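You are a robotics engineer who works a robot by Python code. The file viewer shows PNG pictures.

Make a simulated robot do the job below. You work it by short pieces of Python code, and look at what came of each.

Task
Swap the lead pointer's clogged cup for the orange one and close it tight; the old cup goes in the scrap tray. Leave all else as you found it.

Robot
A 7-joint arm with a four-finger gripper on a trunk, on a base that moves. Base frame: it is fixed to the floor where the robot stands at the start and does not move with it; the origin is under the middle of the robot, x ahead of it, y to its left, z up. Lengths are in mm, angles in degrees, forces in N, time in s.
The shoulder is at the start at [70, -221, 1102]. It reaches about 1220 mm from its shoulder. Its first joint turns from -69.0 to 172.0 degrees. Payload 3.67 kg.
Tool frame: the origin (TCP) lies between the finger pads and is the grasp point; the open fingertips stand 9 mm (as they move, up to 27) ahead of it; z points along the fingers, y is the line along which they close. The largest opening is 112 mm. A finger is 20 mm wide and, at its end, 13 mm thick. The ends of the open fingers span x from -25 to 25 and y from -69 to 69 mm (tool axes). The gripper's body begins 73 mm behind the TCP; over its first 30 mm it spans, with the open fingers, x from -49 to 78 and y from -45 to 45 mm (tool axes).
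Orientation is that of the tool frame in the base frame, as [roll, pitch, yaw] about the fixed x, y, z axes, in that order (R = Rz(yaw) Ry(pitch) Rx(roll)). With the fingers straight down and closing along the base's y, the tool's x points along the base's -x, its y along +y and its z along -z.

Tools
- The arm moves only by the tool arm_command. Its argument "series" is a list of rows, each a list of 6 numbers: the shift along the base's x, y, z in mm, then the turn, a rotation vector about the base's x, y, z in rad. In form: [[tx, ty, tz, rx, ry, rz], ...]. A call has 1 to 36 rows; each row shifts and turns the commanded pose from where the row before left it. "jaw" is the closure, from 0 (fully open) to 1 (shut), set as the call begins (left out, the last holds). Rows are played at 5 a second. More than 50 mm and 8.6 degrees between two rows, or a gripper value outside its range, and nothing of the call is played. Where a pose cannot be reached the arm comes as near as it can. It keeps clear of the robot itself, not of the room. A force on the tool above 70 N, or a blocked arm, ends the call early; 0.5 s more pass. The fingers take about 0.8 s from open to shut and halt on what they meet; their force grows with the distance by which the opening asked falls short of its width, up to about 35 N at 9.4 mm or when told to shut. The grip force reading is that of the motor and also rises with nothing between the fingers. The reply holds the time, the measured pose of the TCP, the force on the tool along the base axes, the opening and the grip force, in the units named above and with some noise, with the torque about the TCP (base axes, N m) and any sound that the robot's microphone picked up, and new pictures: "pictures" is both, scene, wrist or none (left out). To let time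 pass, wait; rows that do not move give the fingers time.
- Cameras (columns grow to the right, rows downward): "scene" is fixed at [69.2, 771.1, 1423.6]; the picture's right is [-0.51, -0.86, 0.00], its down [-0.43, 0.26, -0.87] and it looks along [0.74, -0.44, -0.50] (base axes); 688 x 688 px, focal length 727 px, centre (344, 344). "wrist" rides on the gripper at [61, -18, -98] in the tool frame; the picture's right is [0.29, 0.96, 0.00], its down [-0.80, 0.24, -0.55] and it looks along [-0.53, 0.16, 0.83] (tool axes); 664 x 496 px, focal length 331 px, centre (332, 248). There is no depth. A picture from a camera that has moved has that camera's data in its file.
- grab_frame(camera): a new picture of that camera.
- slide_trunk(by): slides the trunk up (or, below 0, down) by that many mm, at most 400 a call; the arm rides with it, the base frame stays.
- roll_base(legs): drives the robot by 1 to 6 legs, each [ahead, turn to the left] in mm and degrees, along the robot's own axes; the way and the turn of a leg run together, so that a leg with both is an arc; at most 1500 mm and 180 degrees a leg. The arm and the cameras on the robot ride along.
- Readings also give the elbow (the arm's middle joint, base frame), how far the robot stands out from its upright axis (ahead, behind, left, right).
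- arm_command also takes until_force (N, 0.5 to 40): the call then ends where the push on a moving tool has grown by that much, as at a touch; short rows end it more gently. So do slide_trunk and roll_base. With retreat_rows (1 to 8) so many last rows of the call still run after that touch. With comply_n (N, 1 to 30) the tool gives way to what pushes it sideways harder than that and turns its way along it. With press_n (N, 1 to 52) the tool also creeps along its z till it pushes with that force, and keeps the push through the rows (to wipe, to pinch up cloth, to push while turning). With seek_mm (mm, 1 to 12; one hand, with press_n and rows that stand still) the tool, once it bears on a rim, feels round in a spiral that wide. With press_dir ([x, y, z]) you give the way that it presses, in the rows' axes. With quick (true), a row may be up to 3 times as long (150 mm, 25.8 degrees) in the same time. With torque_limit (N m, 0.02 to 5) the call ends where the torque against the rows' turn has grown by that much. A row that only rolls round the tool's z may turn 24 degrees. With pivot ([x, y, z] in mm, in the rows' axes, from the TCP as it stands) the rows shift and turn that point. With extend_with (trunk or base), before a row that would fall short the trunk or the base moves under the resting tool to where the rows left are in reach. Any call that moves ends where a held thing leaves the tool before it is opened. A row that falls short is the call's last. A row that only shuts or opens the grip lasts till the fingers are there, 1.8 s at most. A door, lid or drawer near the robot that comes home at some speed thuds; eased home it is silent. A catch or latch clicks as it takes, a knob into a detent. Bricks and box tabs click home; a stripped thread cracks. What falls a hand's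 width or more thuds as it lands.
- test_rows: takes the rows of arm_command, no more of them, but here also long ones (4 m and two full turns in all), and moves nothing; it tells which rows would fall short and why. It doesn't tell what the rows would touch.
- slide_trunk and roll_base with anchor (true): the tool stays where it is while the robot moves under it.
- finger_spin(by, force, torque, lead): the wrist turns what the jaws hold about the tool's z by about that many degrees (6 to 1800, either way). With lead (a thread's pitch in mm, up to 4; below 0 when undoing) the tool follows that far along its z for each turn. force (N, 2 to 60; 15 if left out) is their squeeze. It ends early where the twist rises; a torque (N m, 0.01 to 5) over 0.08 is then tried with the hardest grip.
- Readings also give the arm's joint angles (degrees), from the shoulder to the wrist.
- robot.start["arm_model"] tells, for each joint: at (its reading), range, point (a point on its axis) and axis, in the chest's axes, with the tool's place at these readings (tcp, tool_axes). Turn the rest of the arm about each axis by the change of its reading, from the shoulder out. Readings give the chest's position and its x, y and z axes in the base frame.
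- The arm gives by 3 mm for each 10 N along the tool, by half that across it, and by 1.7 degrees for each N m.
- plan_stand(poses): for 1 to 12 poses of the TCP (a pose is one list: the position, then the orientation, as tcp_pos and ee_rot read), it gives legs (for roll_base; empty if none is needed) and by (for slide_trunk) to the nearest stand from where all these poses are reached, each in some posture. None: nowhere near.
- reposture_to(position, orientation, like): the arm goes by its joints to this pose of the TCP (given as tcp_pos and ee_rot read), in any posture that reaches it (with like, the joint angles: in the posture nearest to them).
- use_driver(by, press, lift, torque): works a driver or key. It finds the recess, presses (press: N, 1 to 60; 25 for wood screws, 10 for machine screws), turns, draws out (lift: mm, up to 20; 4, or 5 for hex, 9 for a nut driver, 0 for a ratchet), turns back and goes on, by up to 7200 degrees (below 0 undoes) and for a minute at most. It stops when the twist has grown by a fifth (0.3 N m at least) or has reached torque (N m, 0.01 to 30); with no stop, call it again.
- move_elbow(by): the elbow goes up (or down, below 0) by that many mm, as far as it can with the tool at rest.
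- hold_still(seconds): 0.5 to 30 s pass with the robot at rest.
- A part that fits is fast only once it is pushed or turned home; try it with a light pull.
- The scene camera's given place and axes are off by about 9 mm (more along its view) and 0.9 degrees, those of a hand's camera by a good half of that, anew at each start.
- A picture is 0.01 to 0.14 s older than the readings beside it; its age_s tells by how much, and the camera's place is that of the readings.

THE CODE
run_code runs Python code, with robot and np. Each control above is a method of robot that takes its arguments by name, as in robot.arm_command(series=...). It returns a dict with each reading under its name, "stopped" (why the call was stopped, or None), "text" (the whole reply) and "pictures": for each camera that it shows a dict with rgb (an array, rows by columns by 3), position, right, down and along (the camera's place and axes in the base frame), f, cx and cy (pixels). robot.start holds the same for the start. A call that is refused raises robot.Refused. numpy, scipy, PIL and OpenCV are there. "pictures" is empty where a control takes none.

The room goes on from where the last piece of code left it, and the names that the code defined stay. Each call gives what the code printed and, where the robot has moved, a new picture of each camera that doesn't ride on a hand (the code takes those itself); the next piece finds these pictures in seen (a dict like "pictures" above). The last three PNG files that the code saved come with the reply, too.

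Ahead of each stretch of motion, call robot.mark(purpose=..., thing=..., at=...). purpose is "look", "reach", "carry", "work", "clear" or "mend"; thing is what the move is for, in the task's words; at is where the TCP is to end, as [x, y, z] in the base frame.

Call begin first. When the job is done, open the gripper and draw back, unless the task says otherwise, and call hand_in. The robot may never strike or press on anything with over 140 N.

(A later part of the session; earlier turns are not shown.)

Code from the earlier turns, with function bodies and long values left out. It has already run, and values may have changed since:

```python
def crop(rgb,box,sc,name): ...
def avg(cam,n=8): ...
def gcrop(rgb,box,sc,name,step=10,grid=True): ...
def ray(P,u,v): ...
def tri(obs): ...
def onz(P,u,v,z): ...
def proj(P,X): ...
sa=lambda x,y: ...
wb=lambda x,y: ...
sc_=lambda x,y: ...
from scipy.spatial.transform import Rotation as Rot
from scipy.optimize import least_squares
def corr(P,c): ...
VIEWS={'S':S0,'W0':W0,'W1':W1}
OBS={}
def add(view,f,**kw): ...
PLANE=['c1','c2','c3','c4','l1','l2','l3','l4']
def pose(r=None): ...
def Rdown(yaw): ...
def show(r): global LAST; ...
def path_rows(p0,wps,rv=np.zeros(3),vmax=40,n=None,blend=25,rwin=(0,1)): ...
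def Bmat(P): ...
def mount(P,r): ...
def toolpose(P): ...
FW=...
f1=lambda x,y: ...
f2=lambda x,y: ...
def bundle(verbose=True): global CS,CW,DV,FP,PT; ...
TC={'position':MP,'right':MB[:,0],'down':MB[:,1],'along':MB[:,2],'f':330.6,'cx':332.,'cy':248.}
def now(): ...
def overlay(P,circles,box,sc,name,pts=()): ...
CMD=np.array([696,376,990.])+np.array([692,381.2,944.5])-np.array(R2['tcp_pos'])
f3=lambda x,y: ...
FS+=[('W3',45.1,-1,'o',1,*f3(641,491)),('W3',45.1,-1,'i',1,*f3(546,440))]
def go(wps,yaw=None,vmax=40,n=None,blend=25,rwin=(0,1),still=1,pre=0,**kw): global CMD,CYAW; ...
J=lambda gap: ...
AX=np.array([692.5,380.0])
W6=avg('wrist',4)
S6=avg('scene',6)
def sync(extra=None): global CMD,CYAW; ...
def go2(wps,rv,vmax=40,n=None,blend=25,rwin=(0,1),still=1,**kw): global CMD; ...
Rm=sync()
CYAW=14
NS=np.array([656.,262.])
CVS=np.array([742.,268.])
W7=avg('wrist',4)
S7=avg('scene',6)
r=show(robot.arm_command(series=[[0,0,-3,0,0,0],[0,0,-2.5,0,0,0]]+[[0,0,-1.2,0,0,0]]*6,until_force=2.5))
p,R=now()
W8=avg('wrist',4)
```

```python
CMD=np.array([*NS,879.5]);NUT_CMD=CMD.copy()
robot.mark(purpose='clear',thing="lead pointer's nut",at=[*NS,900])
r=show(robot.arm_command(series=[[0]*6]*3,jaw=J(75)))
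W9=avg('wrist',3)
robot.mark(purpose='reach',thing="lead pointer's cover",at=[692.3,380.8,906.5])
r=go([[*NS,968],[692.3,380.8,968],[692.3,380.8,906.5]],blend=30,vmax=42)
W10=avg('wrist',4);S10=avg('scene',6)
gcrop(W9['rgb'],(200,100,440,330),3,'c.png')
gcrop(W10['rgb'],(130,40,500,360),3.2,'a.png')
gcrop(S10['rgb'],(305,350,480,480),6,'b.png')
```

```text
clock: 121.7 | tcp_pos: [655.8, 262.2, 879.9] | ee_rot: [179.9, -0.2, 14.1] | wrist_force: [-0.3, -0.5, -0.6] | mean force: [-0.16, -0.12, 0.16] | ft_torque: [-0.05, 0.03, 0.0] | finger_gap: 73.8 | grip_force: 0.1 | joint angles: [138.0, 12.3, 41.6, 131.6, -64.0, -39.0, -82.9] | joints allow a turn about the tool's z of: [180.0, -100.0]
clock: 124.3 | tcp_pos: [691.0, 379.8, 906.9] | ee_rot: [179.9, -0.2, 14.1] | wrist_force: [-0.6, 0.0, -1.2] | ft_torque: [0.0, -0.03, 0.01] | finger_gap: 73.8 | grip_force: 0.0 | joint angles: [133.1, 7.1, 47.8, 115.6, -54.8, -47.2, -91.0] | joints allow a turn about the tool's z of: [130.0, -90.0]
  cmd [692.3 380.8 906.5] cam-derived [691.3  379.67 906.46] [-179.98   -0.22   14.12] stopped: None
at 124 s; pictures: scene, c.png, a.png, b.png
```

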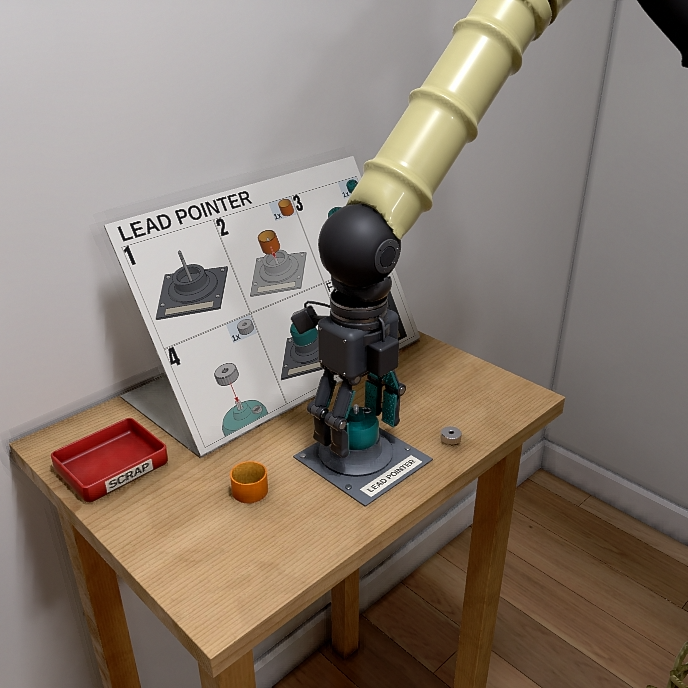

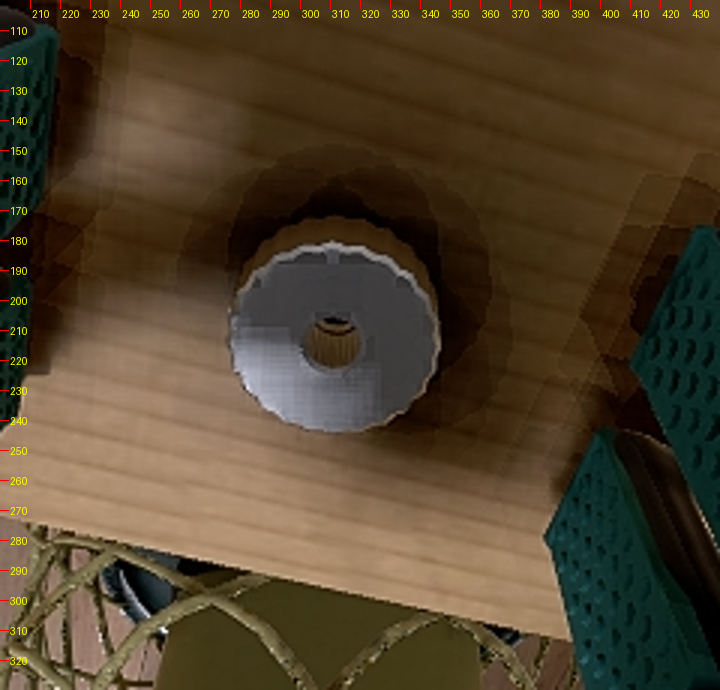

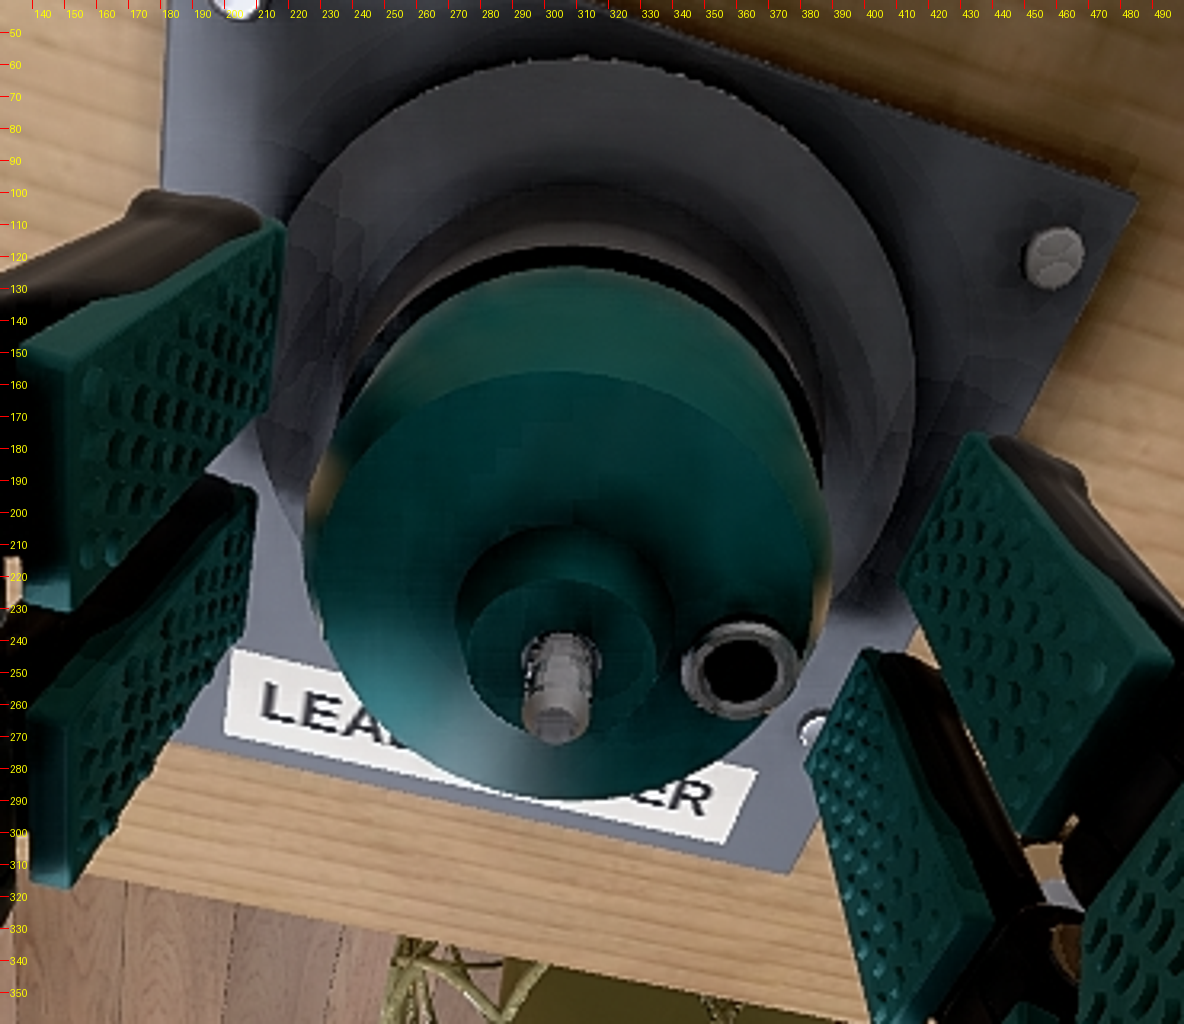

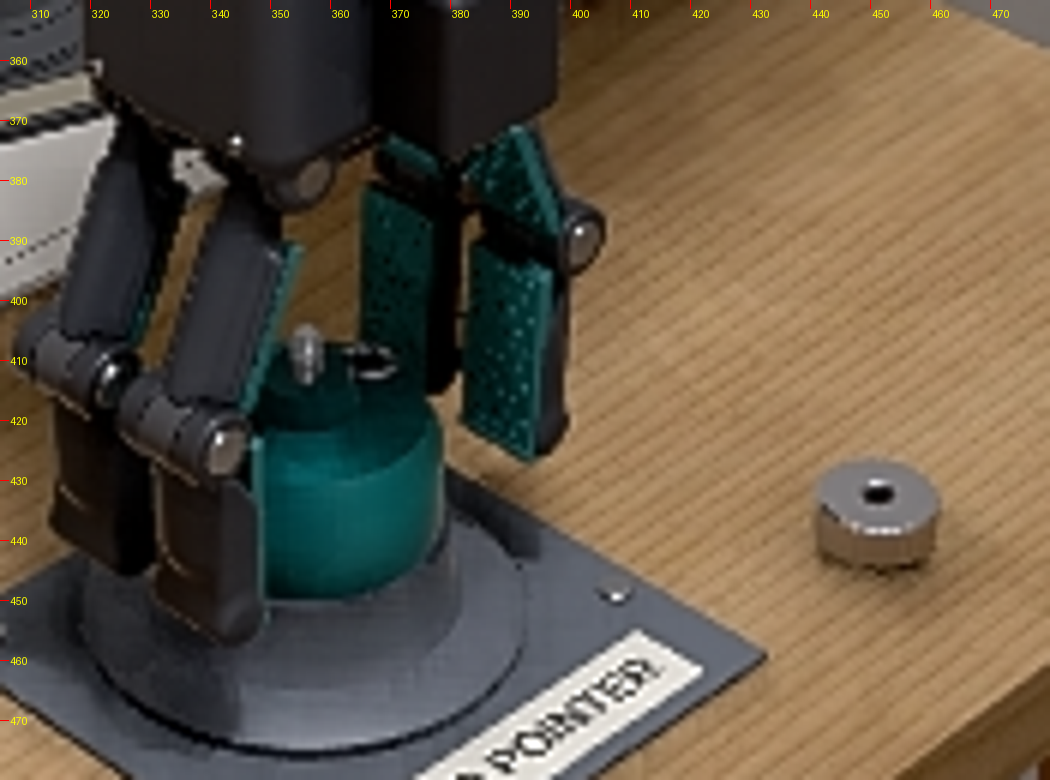

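```python
VIEWS['W10']=W10
f=lambda x,y:(130+x/3.2,40+y/3.2)
add('W10',f,c3=(1139,200),s3=(1054,257),c2=(790,873),l2=(724,844),l3=(758,769),l4=(232,647),l1=(224,736),guide=(741,668))
import inspect
def bundle(verbose=True):
    global CS,CW,PT,DV,FP,TP
    names=sorted({k for v,k in OBS}); wv=[v for v in VIEWS if v!='S']
    names=[n for n in names if sum(1 for v,k in OBS if k==n)>=2]
    x0=[np.zeros(12+6*len(wv)),[24.3,5.7,0.3,8.5,25]]
    for n in names: x0.append(tri([(VIEWS[v],*OBS[(v,k)]) for v,k in OBS if k==n])[0])
    x0=np.concatenate(x0); nf=12+6*len(wv); n0=nf+5
    def cams(x):
        C={'S':corr(VIEWS['S'],x[:6])}
        for i,v in enumerate(wv): C[v]=corr(corr(VIEWS[v],x[12+6*i:18+6*i]),x[6:12])
        return C
    def fpt(x,g,sy,io,sx):
        xo,xi,dy,z1,z2=x[nf:n0];return np.array([sx*(xo if io=='o' else xi),sy*(g/2+dy),z1 if g>100 else z2])
    def fres(x):
        T=corr(TC,x[6:12]);r=[]
        for g,sy,io,sx,u,v in FW: r+=list((proj(T,fpt(x,g,sy,io,sx))-[u,v])/0.9)
        Sx=corr(VIEWS['S'],x[:6])
        for w,g,sy,io,sx,u,v in FS:
            i=wv.index(w);p,R=toolpose(corr(VIEWS[w],x[12+6*i:18+6*i]));r+=list((proj(Sx,p+R@fpt(x,g,sy,io,sx))-[u,v])/0.6)
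        return r
    def res(x):
        C=cams(x);X=dict(zip(names,x[n0:].reshape(-1,3)));r=fres(x)
        for (v,k),uv in OBS.items():
            if k in X: r+=list((proj(C[v],X[k])-uv)/(0.3 if k not in('tabN','bL','guide') else 1.0))
        r+=list(x[:6]/[6,6,10,.55,.55,.55])+list(x[6:12]/[4,4,6,.33,.33,.33])
        r+=list((x[nf:n0]-[24.3,5.7,0.3,8.5,25])/[.7,.7,.7,1,2])
        for i,v in enumerate(wv): r+=list(x[12+6*i:18+6*i]/np.array([.9,.9,.9,.07,.07,.07]))
        zs=np.array([X[n][2] for n in PLANE if n in X]); r+=list((zs-zs.mean())/0.3)
        ss=np.array([X[n] for n in('s1','s2','s3','s4')]); r+=list((ss[:,2]-ss[:,2].mean())/0.3)
        r+=list((ss[:,:2].mean(0)-X['nut'][:2])/0.4)
        return np.array(r)
    o=least_squares(res,x0,loss='soft_l1',f_scale=2); x=o.x
    CS,CW,FP=x[:6],x[6:12],x[nf:n0];PT=dict(zip(names,x[n0:].reshape(-1,3)));DV=cams(x)
    TP={v:toolpose(corr(VIEWS[v],x[12+6*i:18+6*i])) for i,v in enumerate(wv)}
    cov=np.linalg.inv(o.jac.T@o.jac);sd=np.sqrt(np.diag(cov))
    if verbose:
        print('cost',o.cost,'CS',CS,'CW',CW,sd[6:12],'FP',FP,sd[nf:n0]);print(x[12:nf].reshape(-1,6))
        for i,n in enumerate(names): print(n,PT[n],sd[n0+3*i:n0+3*i+3])
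        for v in wv: print(v,TP[v][0],Rot.from_matrix(TP[v][1]).as_euler('xyz',degrees=True))
        print({f'{v}.{k}':(proj(DV[v],PT[k])-uv).round(1).tolist() for (v,k),uv in OBS.items() if k in PT and np.abs(proj(DV[v],PT[k])-uv).max()>0.6})
bundle();T=corr(TC,CW)
for z in (924,925,926): print('tip',onz(DV['W10'],*f(556,722),z))
for z in (915.5,916.5,917.5): print('hub',onz(DV['W10'],*f(561,661),z))
```

```text
cost 39.745964093254685 CS [ 7.44 -5.53 14.02  0.2  -0.32 -0.2 ] CW [ 5.74  1.37 10.08 -0.08  0.38  0.24] [0.26 0.55 0.87 0.11 0.1  0.08] FP [24.98  5.19  0.46  8.25 25.73] [0.15 0.13 0.18 0.89 0.93]
[[-0.41 -0.   -0.42 -0.02 -0.03 -0.01]
 [ 0.21 -0.54  0.52  0.06  0.03 -0.03]
 [-0.88  0.47 -0.02 -0.   -0.02 -0.01]
 [ 1.28 -0.19  0.1  -0.03  0.02  0.04]
 [-0.1  -0.13 -0.38 -0.01  0.    0.04]]
bL [781.51 552.04 852.58] [2.48 1.28 2.71]
c1 [604.84 421.17 852.4 ] [0.53 0.54 1.2 ]
c2 [634.18 305.04 851.99] [0.53 0.56 1.2 ]
c3 [754.86 335.51 852.63] [0.65 0.61 1.22]
c4 [725.01 451.89 852.48] [0.77 0.67 1.23]
cup [695.04 523.31 877.09] [0.84 0.75 1.39]
guide [696.62 363.33 906.83] [0.6  0.56 1.2 ]
l1 [612.96 408.35 852.99] [0.52 0.53 1.2 ]
l2 [634.8  320.42 852.71] [0.53 0.54 1.2 ]
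l3 [652.58 324.72 852.52] [0.52 0.54 1.2 ]
l4 [630.52 412.82 852.63] [0.52 0.53 1.19]
nut [692.09 381.34 926.37] [0.53 0.5  1.15]
s1 [640.48 422.15 853.39] [0.52 0.55 1.22]
s2 [665.82 320.88 853.28] [0.53 0.55 1.23]
s3 [744.04 340.34 853.32] [0.63 0.59 1.23]
s4 [718.53 441.68 853.45] [0.73 0.64 1.25]
t1 [771.15 668.63 870.78] [1.2  1.22 1.57]
t2 [786.62 610.14 869.97] [1.21 1.06 1.56]
t3 [786.47 609.72 854.48] [1.21 1.06 1.59]
t4 [770.55 669.11 854.85] [1.21 1.23 1.62]
W0 [ 487.44  201.58 1120.57] [-179.98    0.02  179.99]
W1 [ 563.93  441.23 1121.74] [-179.91   -0.   -154.41]
W2 [695.82 377.48 991.69] [ 179.72    0.12 -166.23]
W3 [691.21 381.76 942.42] [ 179.97    0.1  -166.12]
W10 [691.51 379.9  906.71] [180.    -0.22  14.09]
{'S.guide': [-1.3, 0.8], 'W0.s2': [-0.0, 0.7]}
tip [692.63 381.78 924.  ]
tip [693.31 382.08 925.  ]
tip [694.   382.37 926.  ]
hub [693.27 382.18 915.5 ]
hub [693.87 382.44 916.5 ]
hub [694.48 382.7  917.5 ]
at 124 s; pictures: none, as the robot has not moved
```

```python
Sx=corr(S7,CS)
print(tri([(Sx,356.2,405.8),(DV['W10'],*f(556,722))]))
print(tri([(Sx,356.2,413),(DV['W10'],*f(561,661))]))
def fitcirc(obs,x0):
    def res(x):
        r=[]
        for P,pts in obs:
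            for u,v in pts:
                X=onz(P,u,v,x[2]);r.append(np.linalg.norm(X[:2]-x[:2])-x[3])
        return r
    o=least_squares(res,x0);return o.x,np.abs(o.fun).max()
gcrop(S7['rgb'],(325,395,390,460),16,'b.png',step=5)
gcrop(np.clip(255*(W10['rgb']/255.)**0.6,0,255),(215,105,400,300),6,'a.png')
```

```text
(array([691.95, 381.44, 923.05]), [np.float64(0.05717579128510673), np.float64(0.05717579128514653)])
(array([691.62, 381.47, 912.77]), [np.float64(0.006368678905588042), np.float64(0.006368678905663498)])
at 124 s; pictures: b.png, a.png
```

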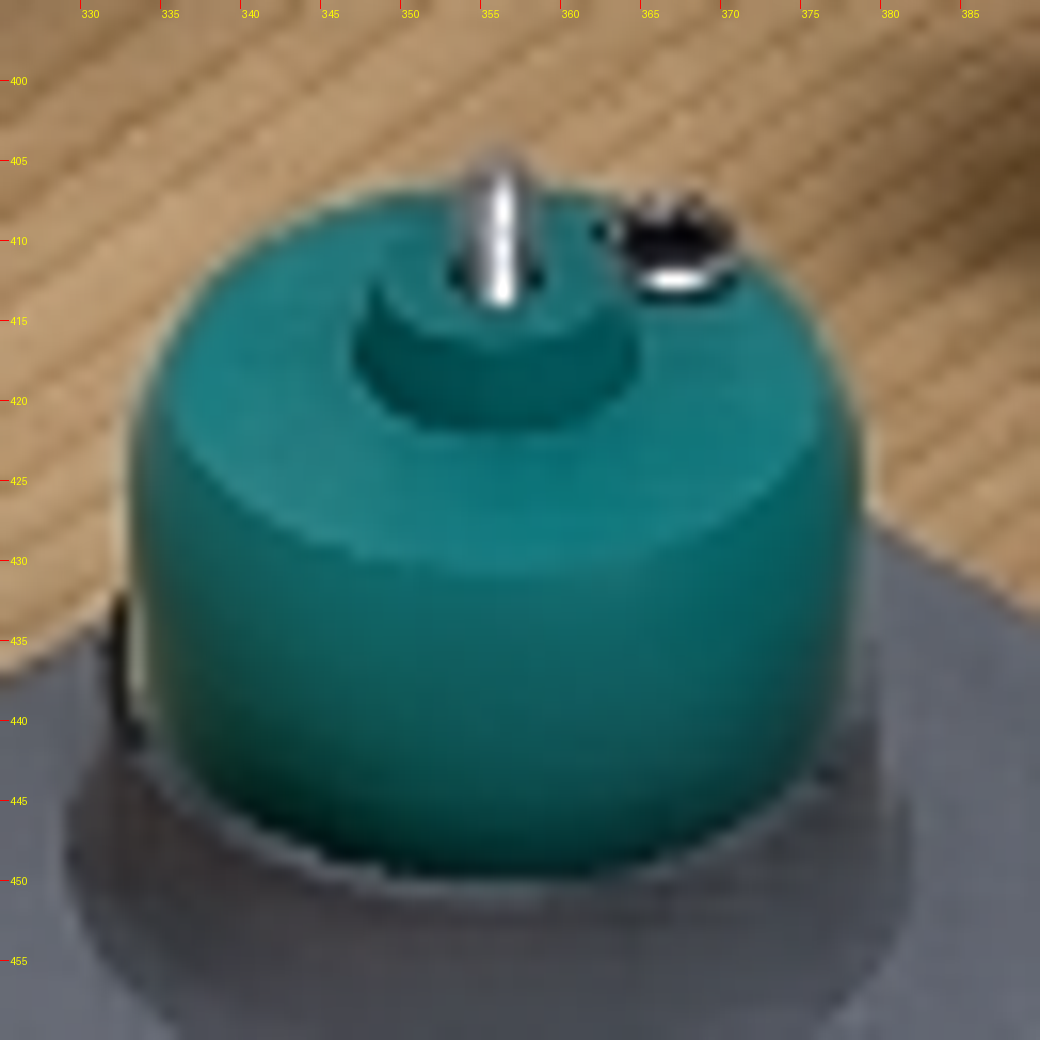

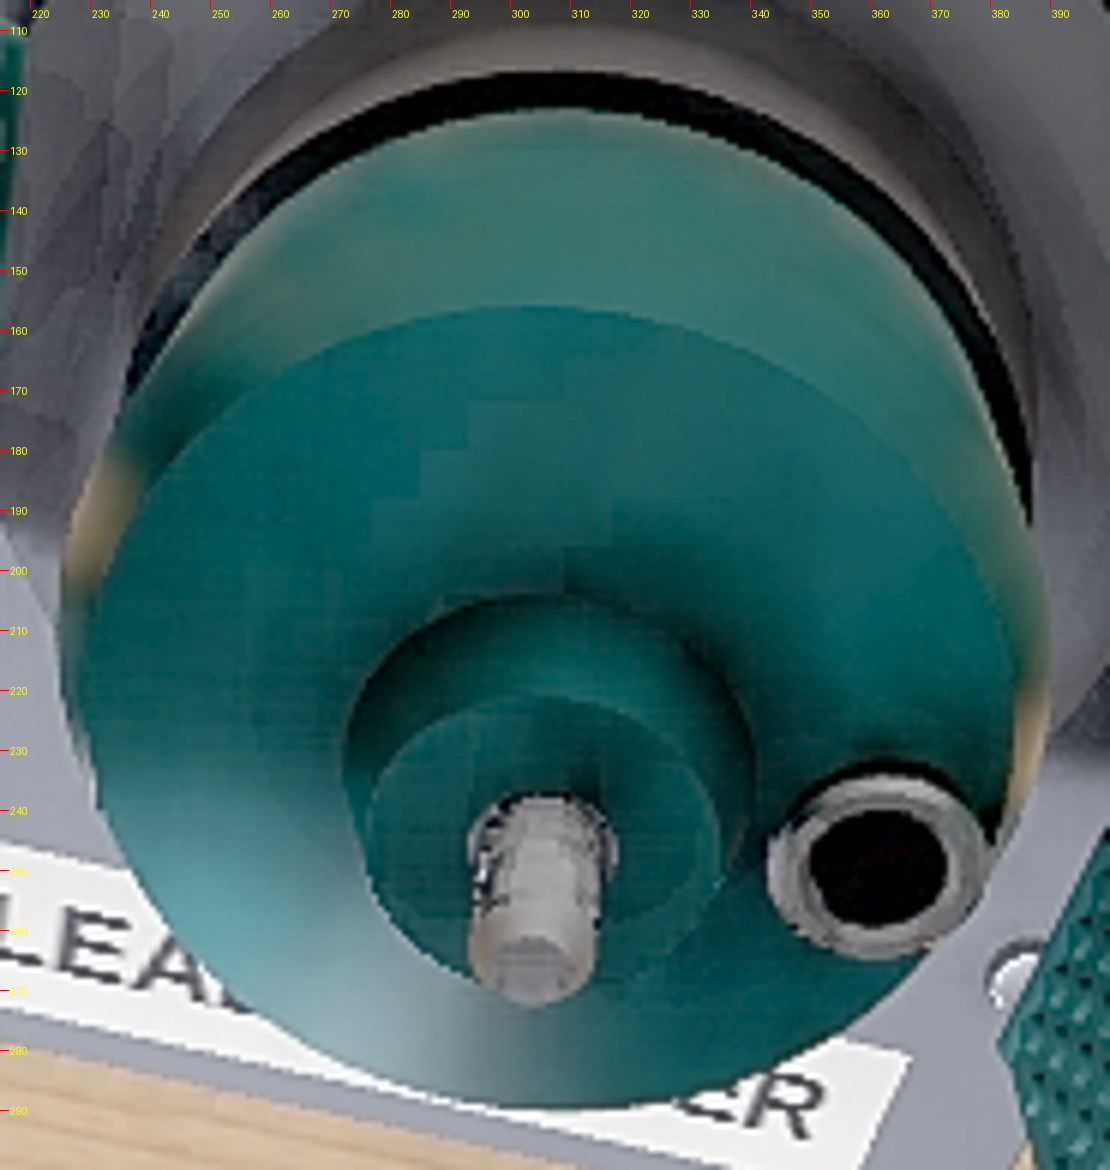

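```python
robot.mark(purpose='reach',thing="lead pointer's cover",at=[692,381.4,906.5])
Rm=Rot.from_euler('xyz',[179.96,-0.22,14.1],degrees=True)
r=go2([CMD+[0.5,1.5,0]],(Rdown(14)*Rm.inv()).as_rotvec(),n=2,still=4,jaw=J(47))
W11=avg('wrist',6);COVER_CMD=CMD.copy()
gcrop(np.clip(255*(W11['rgb']/255.)**0.6,0,255),(130,20,500,360),3.2,'a.png')
```

```text
clock: 125.6 | tcp_pos: [692.7, 382.1, 908.4] | ee_rot: [179.9, -0.2, 14.1] | wrist_force: [-0.6, -0.2, -0.3] | mean force: [-0.83, -0.49, -0.13] | ft_torque: [0.02, 0.03, -0.03] | finger_gap: 54.2 | grip_force: 23.8 | joint angles: [133.0, 7.0, 47.9, 115.3, -54.7, -47.4, -91.1] | joints allow a turn about the tool's z of: [130.0, -90.0]
  cmd [692.8 382.3 906.5] cam-derived [691.9  382.33 907.49] [180.    -0.19  14.01] stopped: None
at 126 s; pictures: scene, a.png
```

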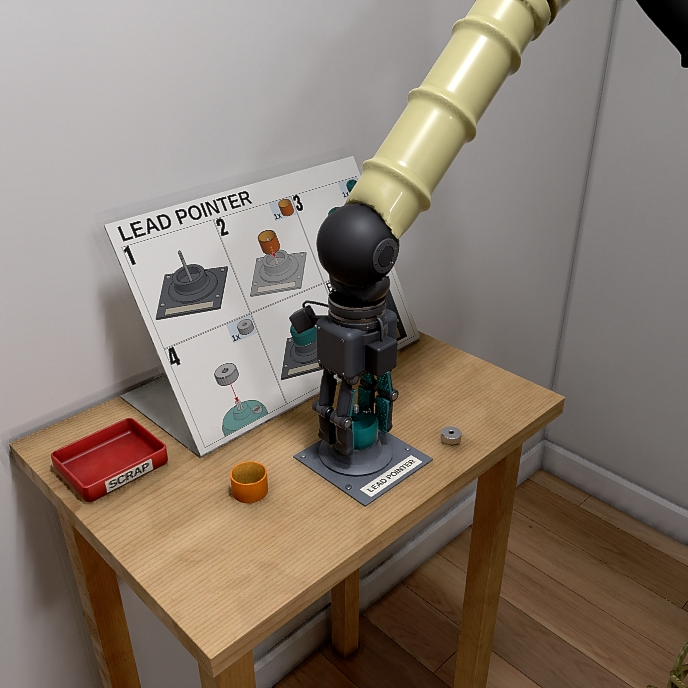

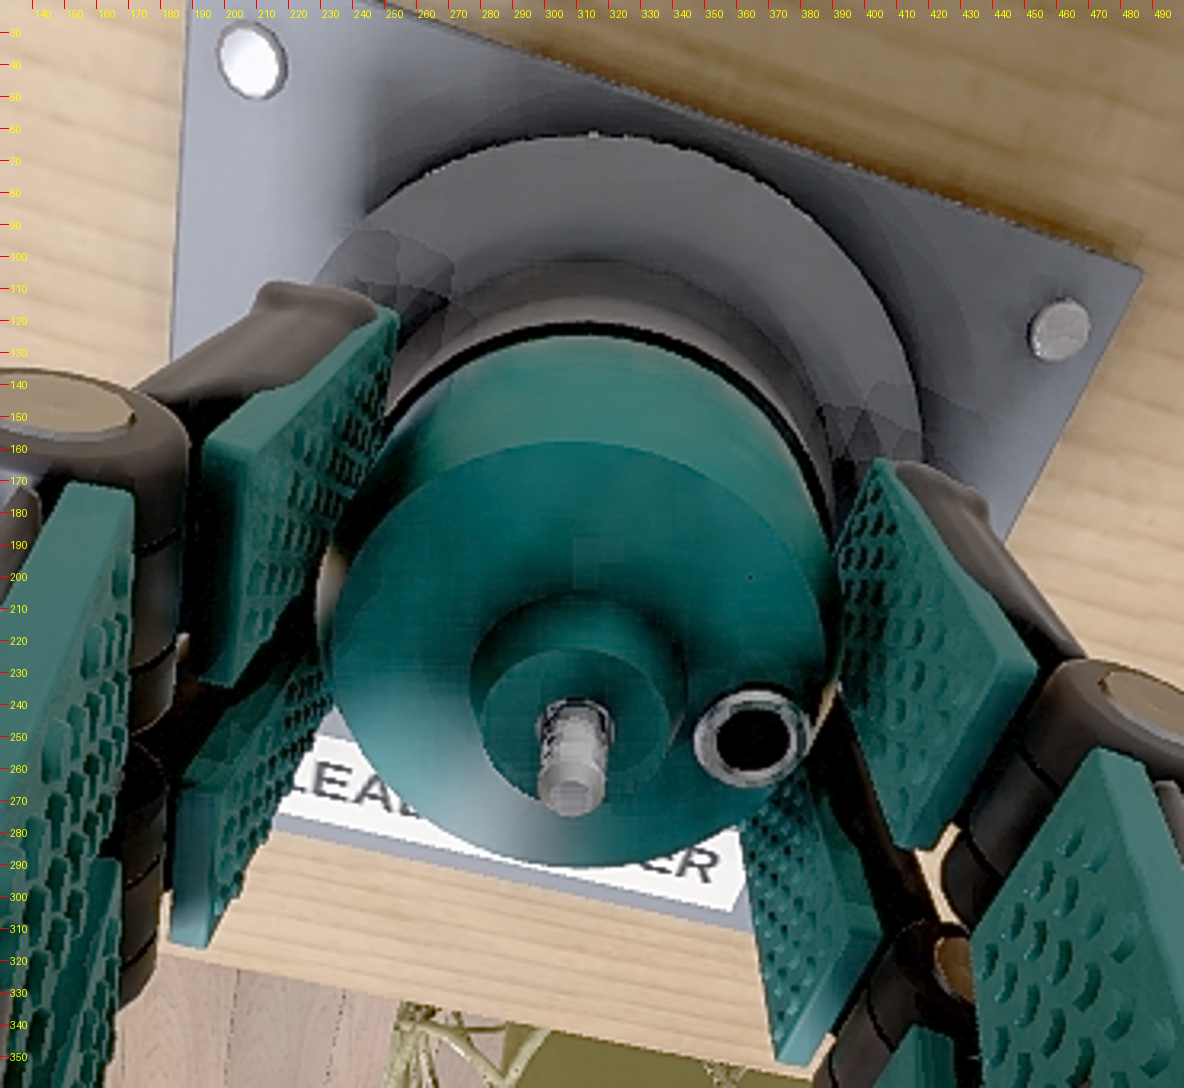

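```python
robot.mark(purpose='carry',thing="lead pointer's cover",at=[*CVS,880])
r=go([CMD+[0,0,66]],vmax=12,until_force=10)
W12=avg('wrist',6);S12=avg('scene',6)
gcrop(np.clip(255*(W12['rgb']/255.)**0.6,0,255),(130,20,500,360),3.2,'a.png')
gcrop(S12['rgb'],(295,330,420,480),7,'b.png')
```

```text
clock: 129.0 | tcp_pos: [691.7, 384.7, 973.0] | ee_rot: [179.9, -0.2, 14.1] | wrist_force: [0.0, -0.7, -0.2] | ft_torque: [0.01, 0.0, 0.02] | finger_gap: 54.2 | grip_force: 23.4 | joint angles: [136.2, 10.0, 51.9, 114.2, -50.7, -53.8, -93.7] | joints allow a turn about the tool's z of: [150.0, -90.0]
  cmd [692.8 382.3 972.5] cam-derived [691.62 384.38 972.56] [-179.95   -0.12   14.11] stopped: None
at 129 s; pictures: scene, a.png, b.png
```

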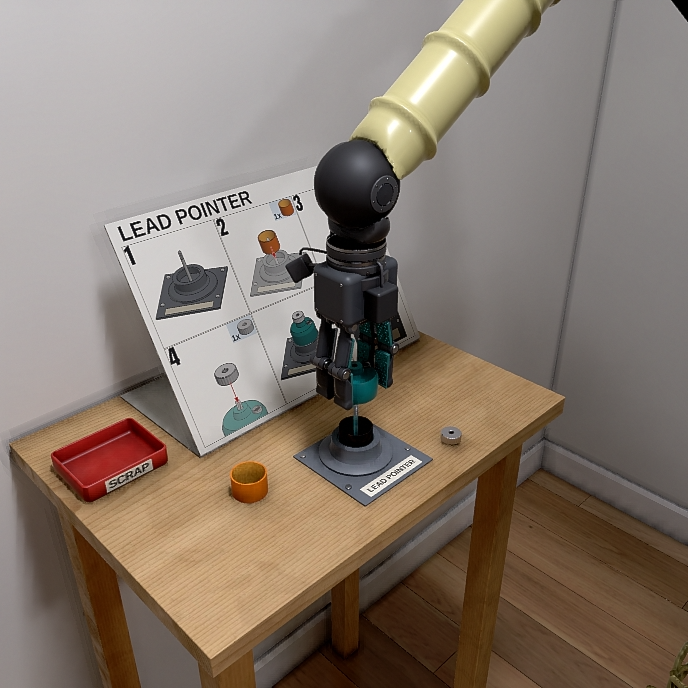

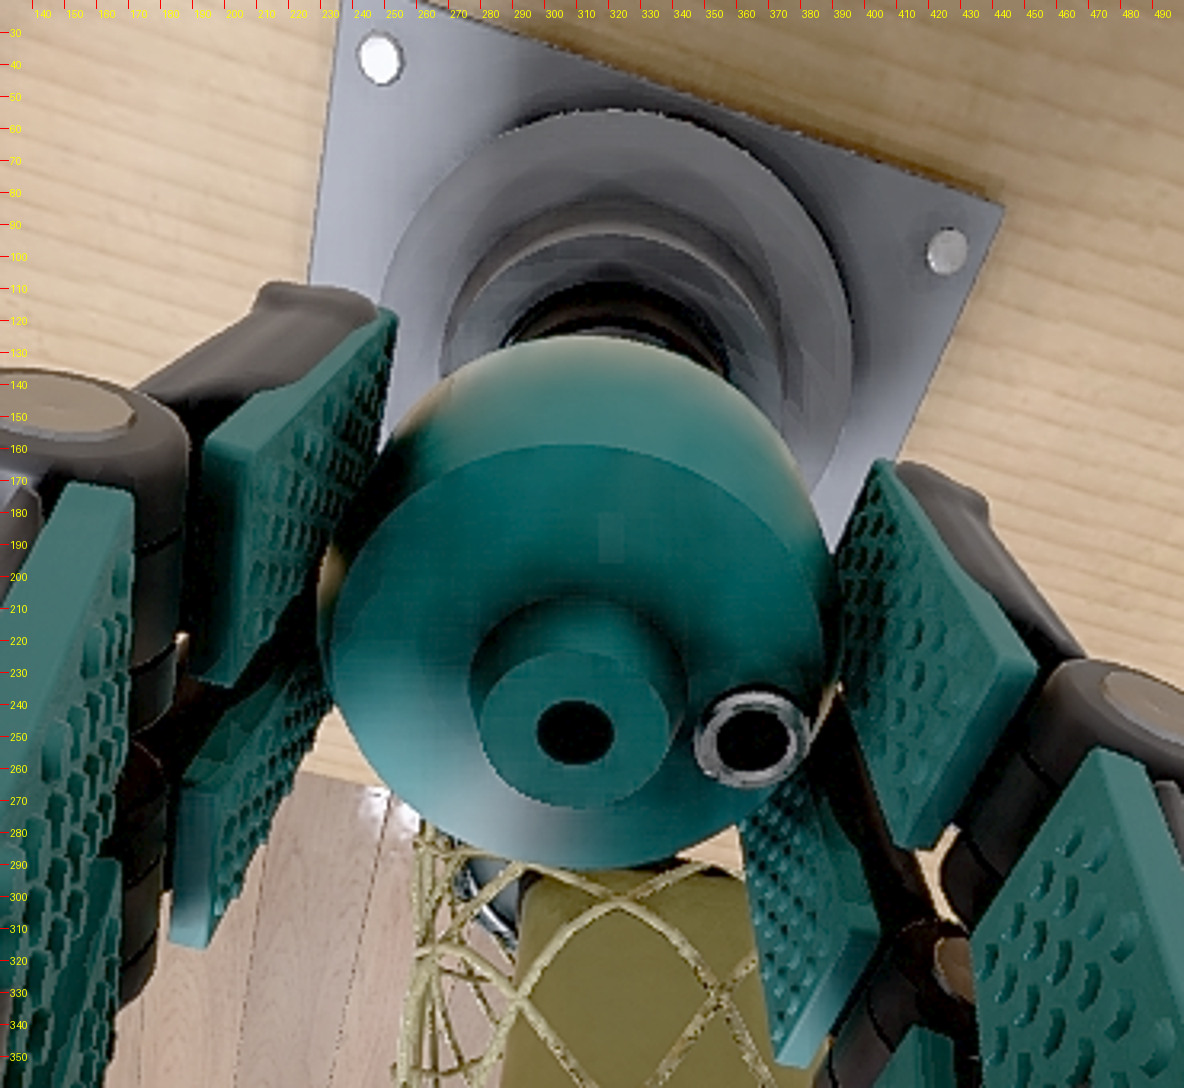

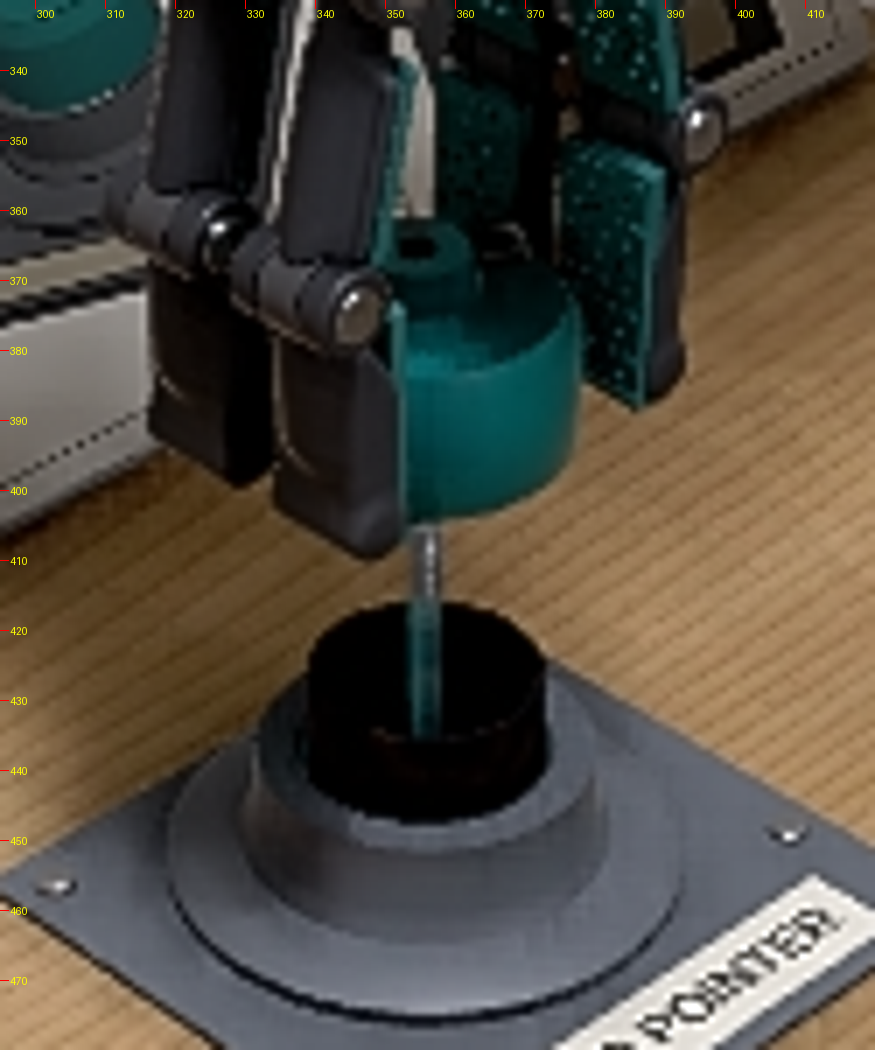

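```python
r=go([[*CVS,972.5],[*CVS,888]],blend=35,vmax=42,still=0)
r=show(robot.arm_command(series=[[0,0,-3,0,0,0],[0,0,-2,0,0,0]]+[[0,0,-1.2,0,0,0]]*8,until_force=3))
p,R=now();print(p,R.as_euler('xyz',degrees=True),r['stopped'])
W13=avg('wrist',6);S13=avg('scene',8)
gcrop(np.clip(255*(W13['rgb']/255.)**0.6,0,255),(130,20,500,360),3.2,'a.png')
gcrop(np.clip(255*(S13['rgb']/255.)**0.6,0,255),(310,380,470,480),7,'b.png')
```

```text
clock: 131.0 | tcp_pos: [740.9, 267.9, 886.6] | ee_rot: [179.8, 0.2, 14.0] | wrist_force: [0.4, 0.1, 0.2] | ft_torque: [0.02, 0.0, -0.05] | finger_gap: 54.2 | grip_force: 23.0 | joint angles: [134.6, 18.1, 40.3, 123.4, -61.7, -45.6, -94.4] | joints allow a turn about the tool's z of: [200.0, -80.0]
  cmd [742. 268. 888.] cam-derived [740.78 267.4  887.27] [179.85   0.11  14.06] stopped: None
clock: 133.0 | tcp_pos: [743.1, 269.1, 879.0] | ee_rot: [179.9, 0.2, 14.0] | wrist_force: [0.2, -0.2, 0.0] | ft_torque: [0.03, 0.05, -0.01] | finger_gap: 54.2 | grip_force: 23.4 | joint angles: [133.7, 18.0, 40.2, 123.3, -62.8, -45.2, -93.7] | joints allow a turn about the tool's z of: [200.0, -80.0] | stopped in row 8: the force on the tool changed by as much as was asked; the commanded pose now lies on the row's line, as far along as the tool got
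[741.87 268.71 878.75] [179.97   0.23  14.11] stopped in row 8: the force on the tool changed by as much as was asked; the commanded pose now lies on the row's line, as far along as the tool got
at 133 s; pictures: scene, a.png, b.png
```

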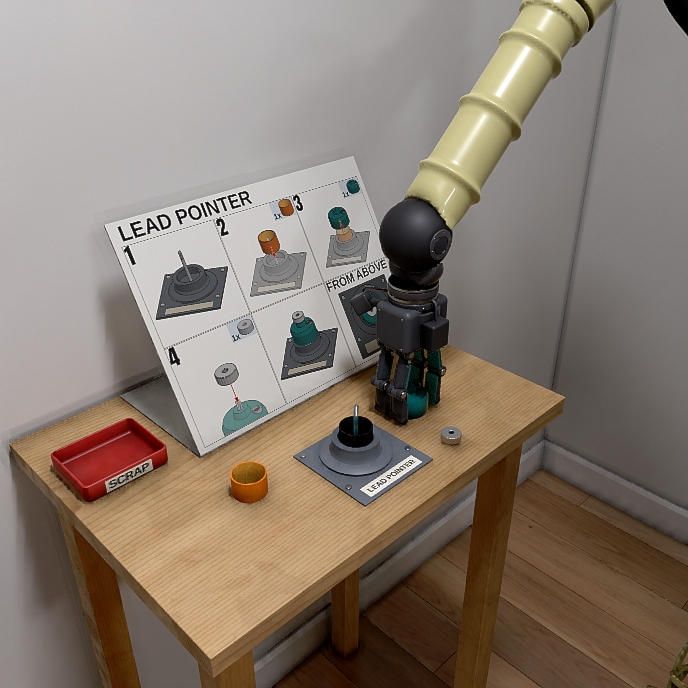

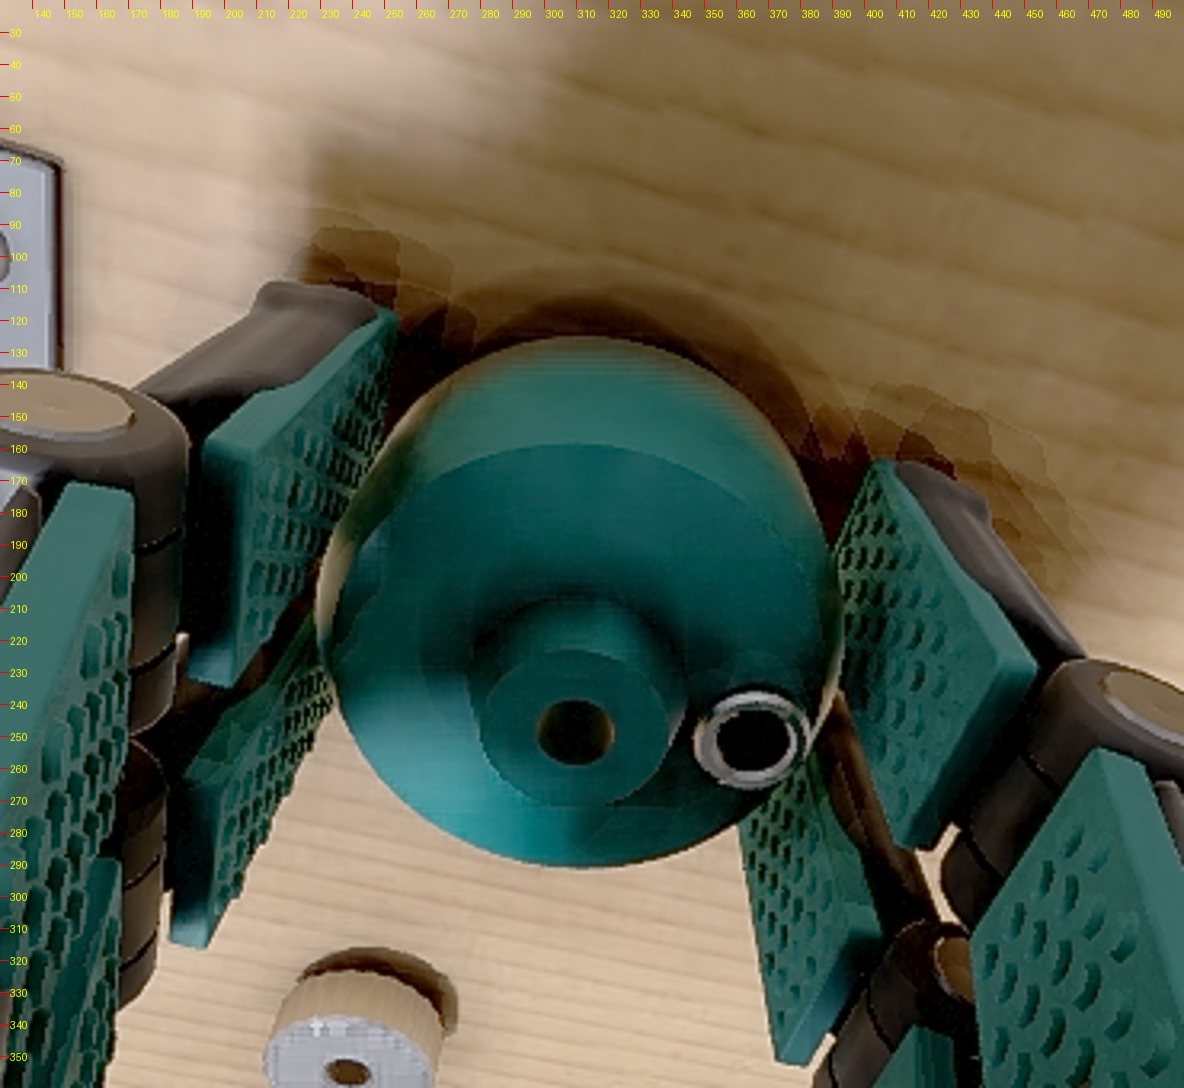

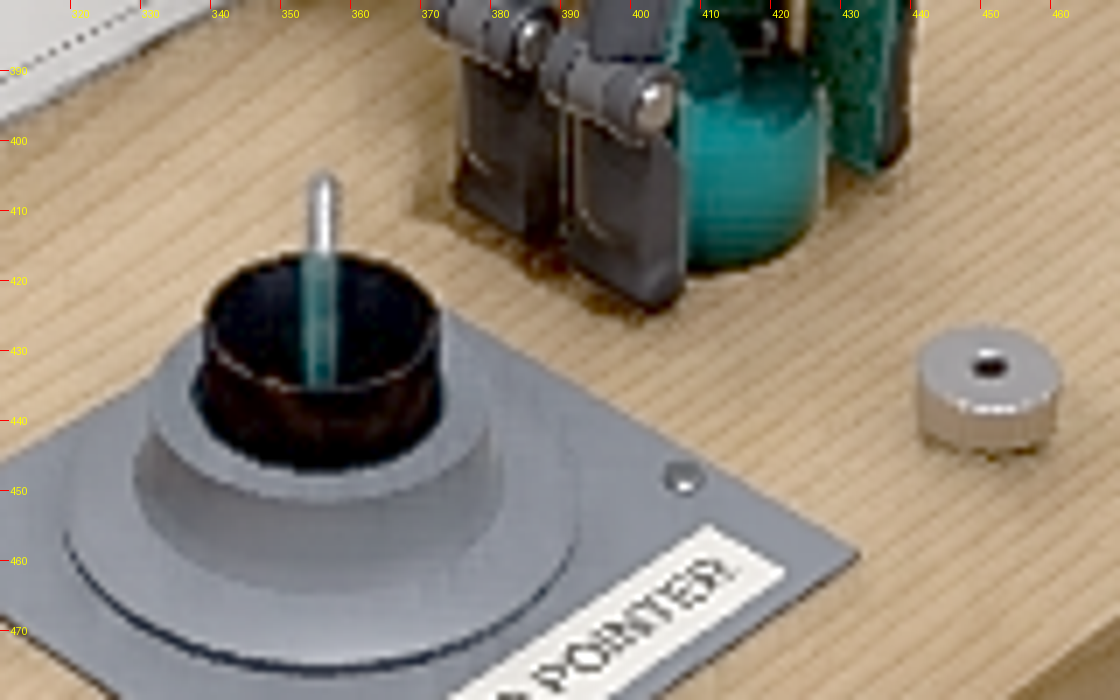

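```python
Sx=corr(S13,CS);AXW=np.array([691.9,381.4])
g=lambda x,y:(310+x/7,380+y/7)
print('rim',[onz(Sx,*g(323,320),z) for z in (892,894,896)],np.linalg.norm(onz(Sx,*g(204,322),894)-onz(Sx,*g(441,320),894)))
print('base rim front',[np.linalg.norm(onz(Sx,*g(320,499),z)[:2]-AXW) for z in (875,877,879)],np.linalg.norm(onz(Sx,*g(148,400),877)-onz(Sx,*g(490,400),877))/2)
CMD=np.array([*CVS,878.3]);COVER_SET=CMD.copy()
robot.mark(purpose='clear',thing="lead pointer's cover",at=[*CVS,930])
r=show(robot.arm_command(series=[[0]*6]*3,jaw=J(68)))
W14=avg('wrist',3)
robot.mark(purpose='reach',thing="clogged cup",at=[692,381.4,906.5])
r=go([[*CVS,970],[692.8,382.3,970],[692.8,382.3,906.5]],blend=30,vmax=42)
W15=avg('wrist',6);S15=avg('scene',6)
gam=lambda P:np.clip(255*(P['rgb']/255.)**0.6,0,255)
gcrop(gam(W14),(130,20,500,360),2,'c.png')
gcrop(gam(W15),(130,20,500,360),3.2,'a.png')
gcrop(gam(S15),(305,370,440,480),7,'b.png')
```

```text
rim [array([693.74, 380.07, 892.  ]), array([691.42, 381.49, 894.  ]), array([689.09, 382.92, 896.  ])] 41.27042607847677
base rim front [np.float64(26.178963691093628), np.float64(28.717083787348432), np.float64(31.255204042842703)] 30.0481337346898
clock: 134.0 | tcp_pos: [743.4, 268.9, 878.8] | ee_rot: [179.9, 0.2, 14.0] | wrist_force: [-0.5, -0.5, 0.6] | mean force: [0.15, -0.04, 0.25] | ft_torque: [-0.03, 0.0, 0.04] | finger_gap: 68.1 | grip_force: 0.0 | joint angles: [133.7, 18.1, 40.2, 123.3, -62.8, -45.2, -93.7] | joints allow a turn about the tool's z of: [200.0, -80.0]
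clock: 136.5 | tcp_pos: [692.7, 380.9, 906.5] | ee_rot: [179.9, 0.3, 14.0] | wrist_force: [0.4, 0.5, 0.1] | ft_torque: [-0.02, 0.01, 0.01] | finger_gap: 68.1 | grip_force: 0.0 | joint angles: [132.5, 7.3, 48.1, 115.1, -54.7, -47.8, -91.2] | joints allow a turn about the tool's z of: [130.0, -90.0]
  cmd [692.8 382.3 906.5] cam-derived [691.97 382.39 906.1 ] [179.93   0.16  14.07] stopped: None
at 137 s; pictures: scene, c.png, a.png, b.png
```

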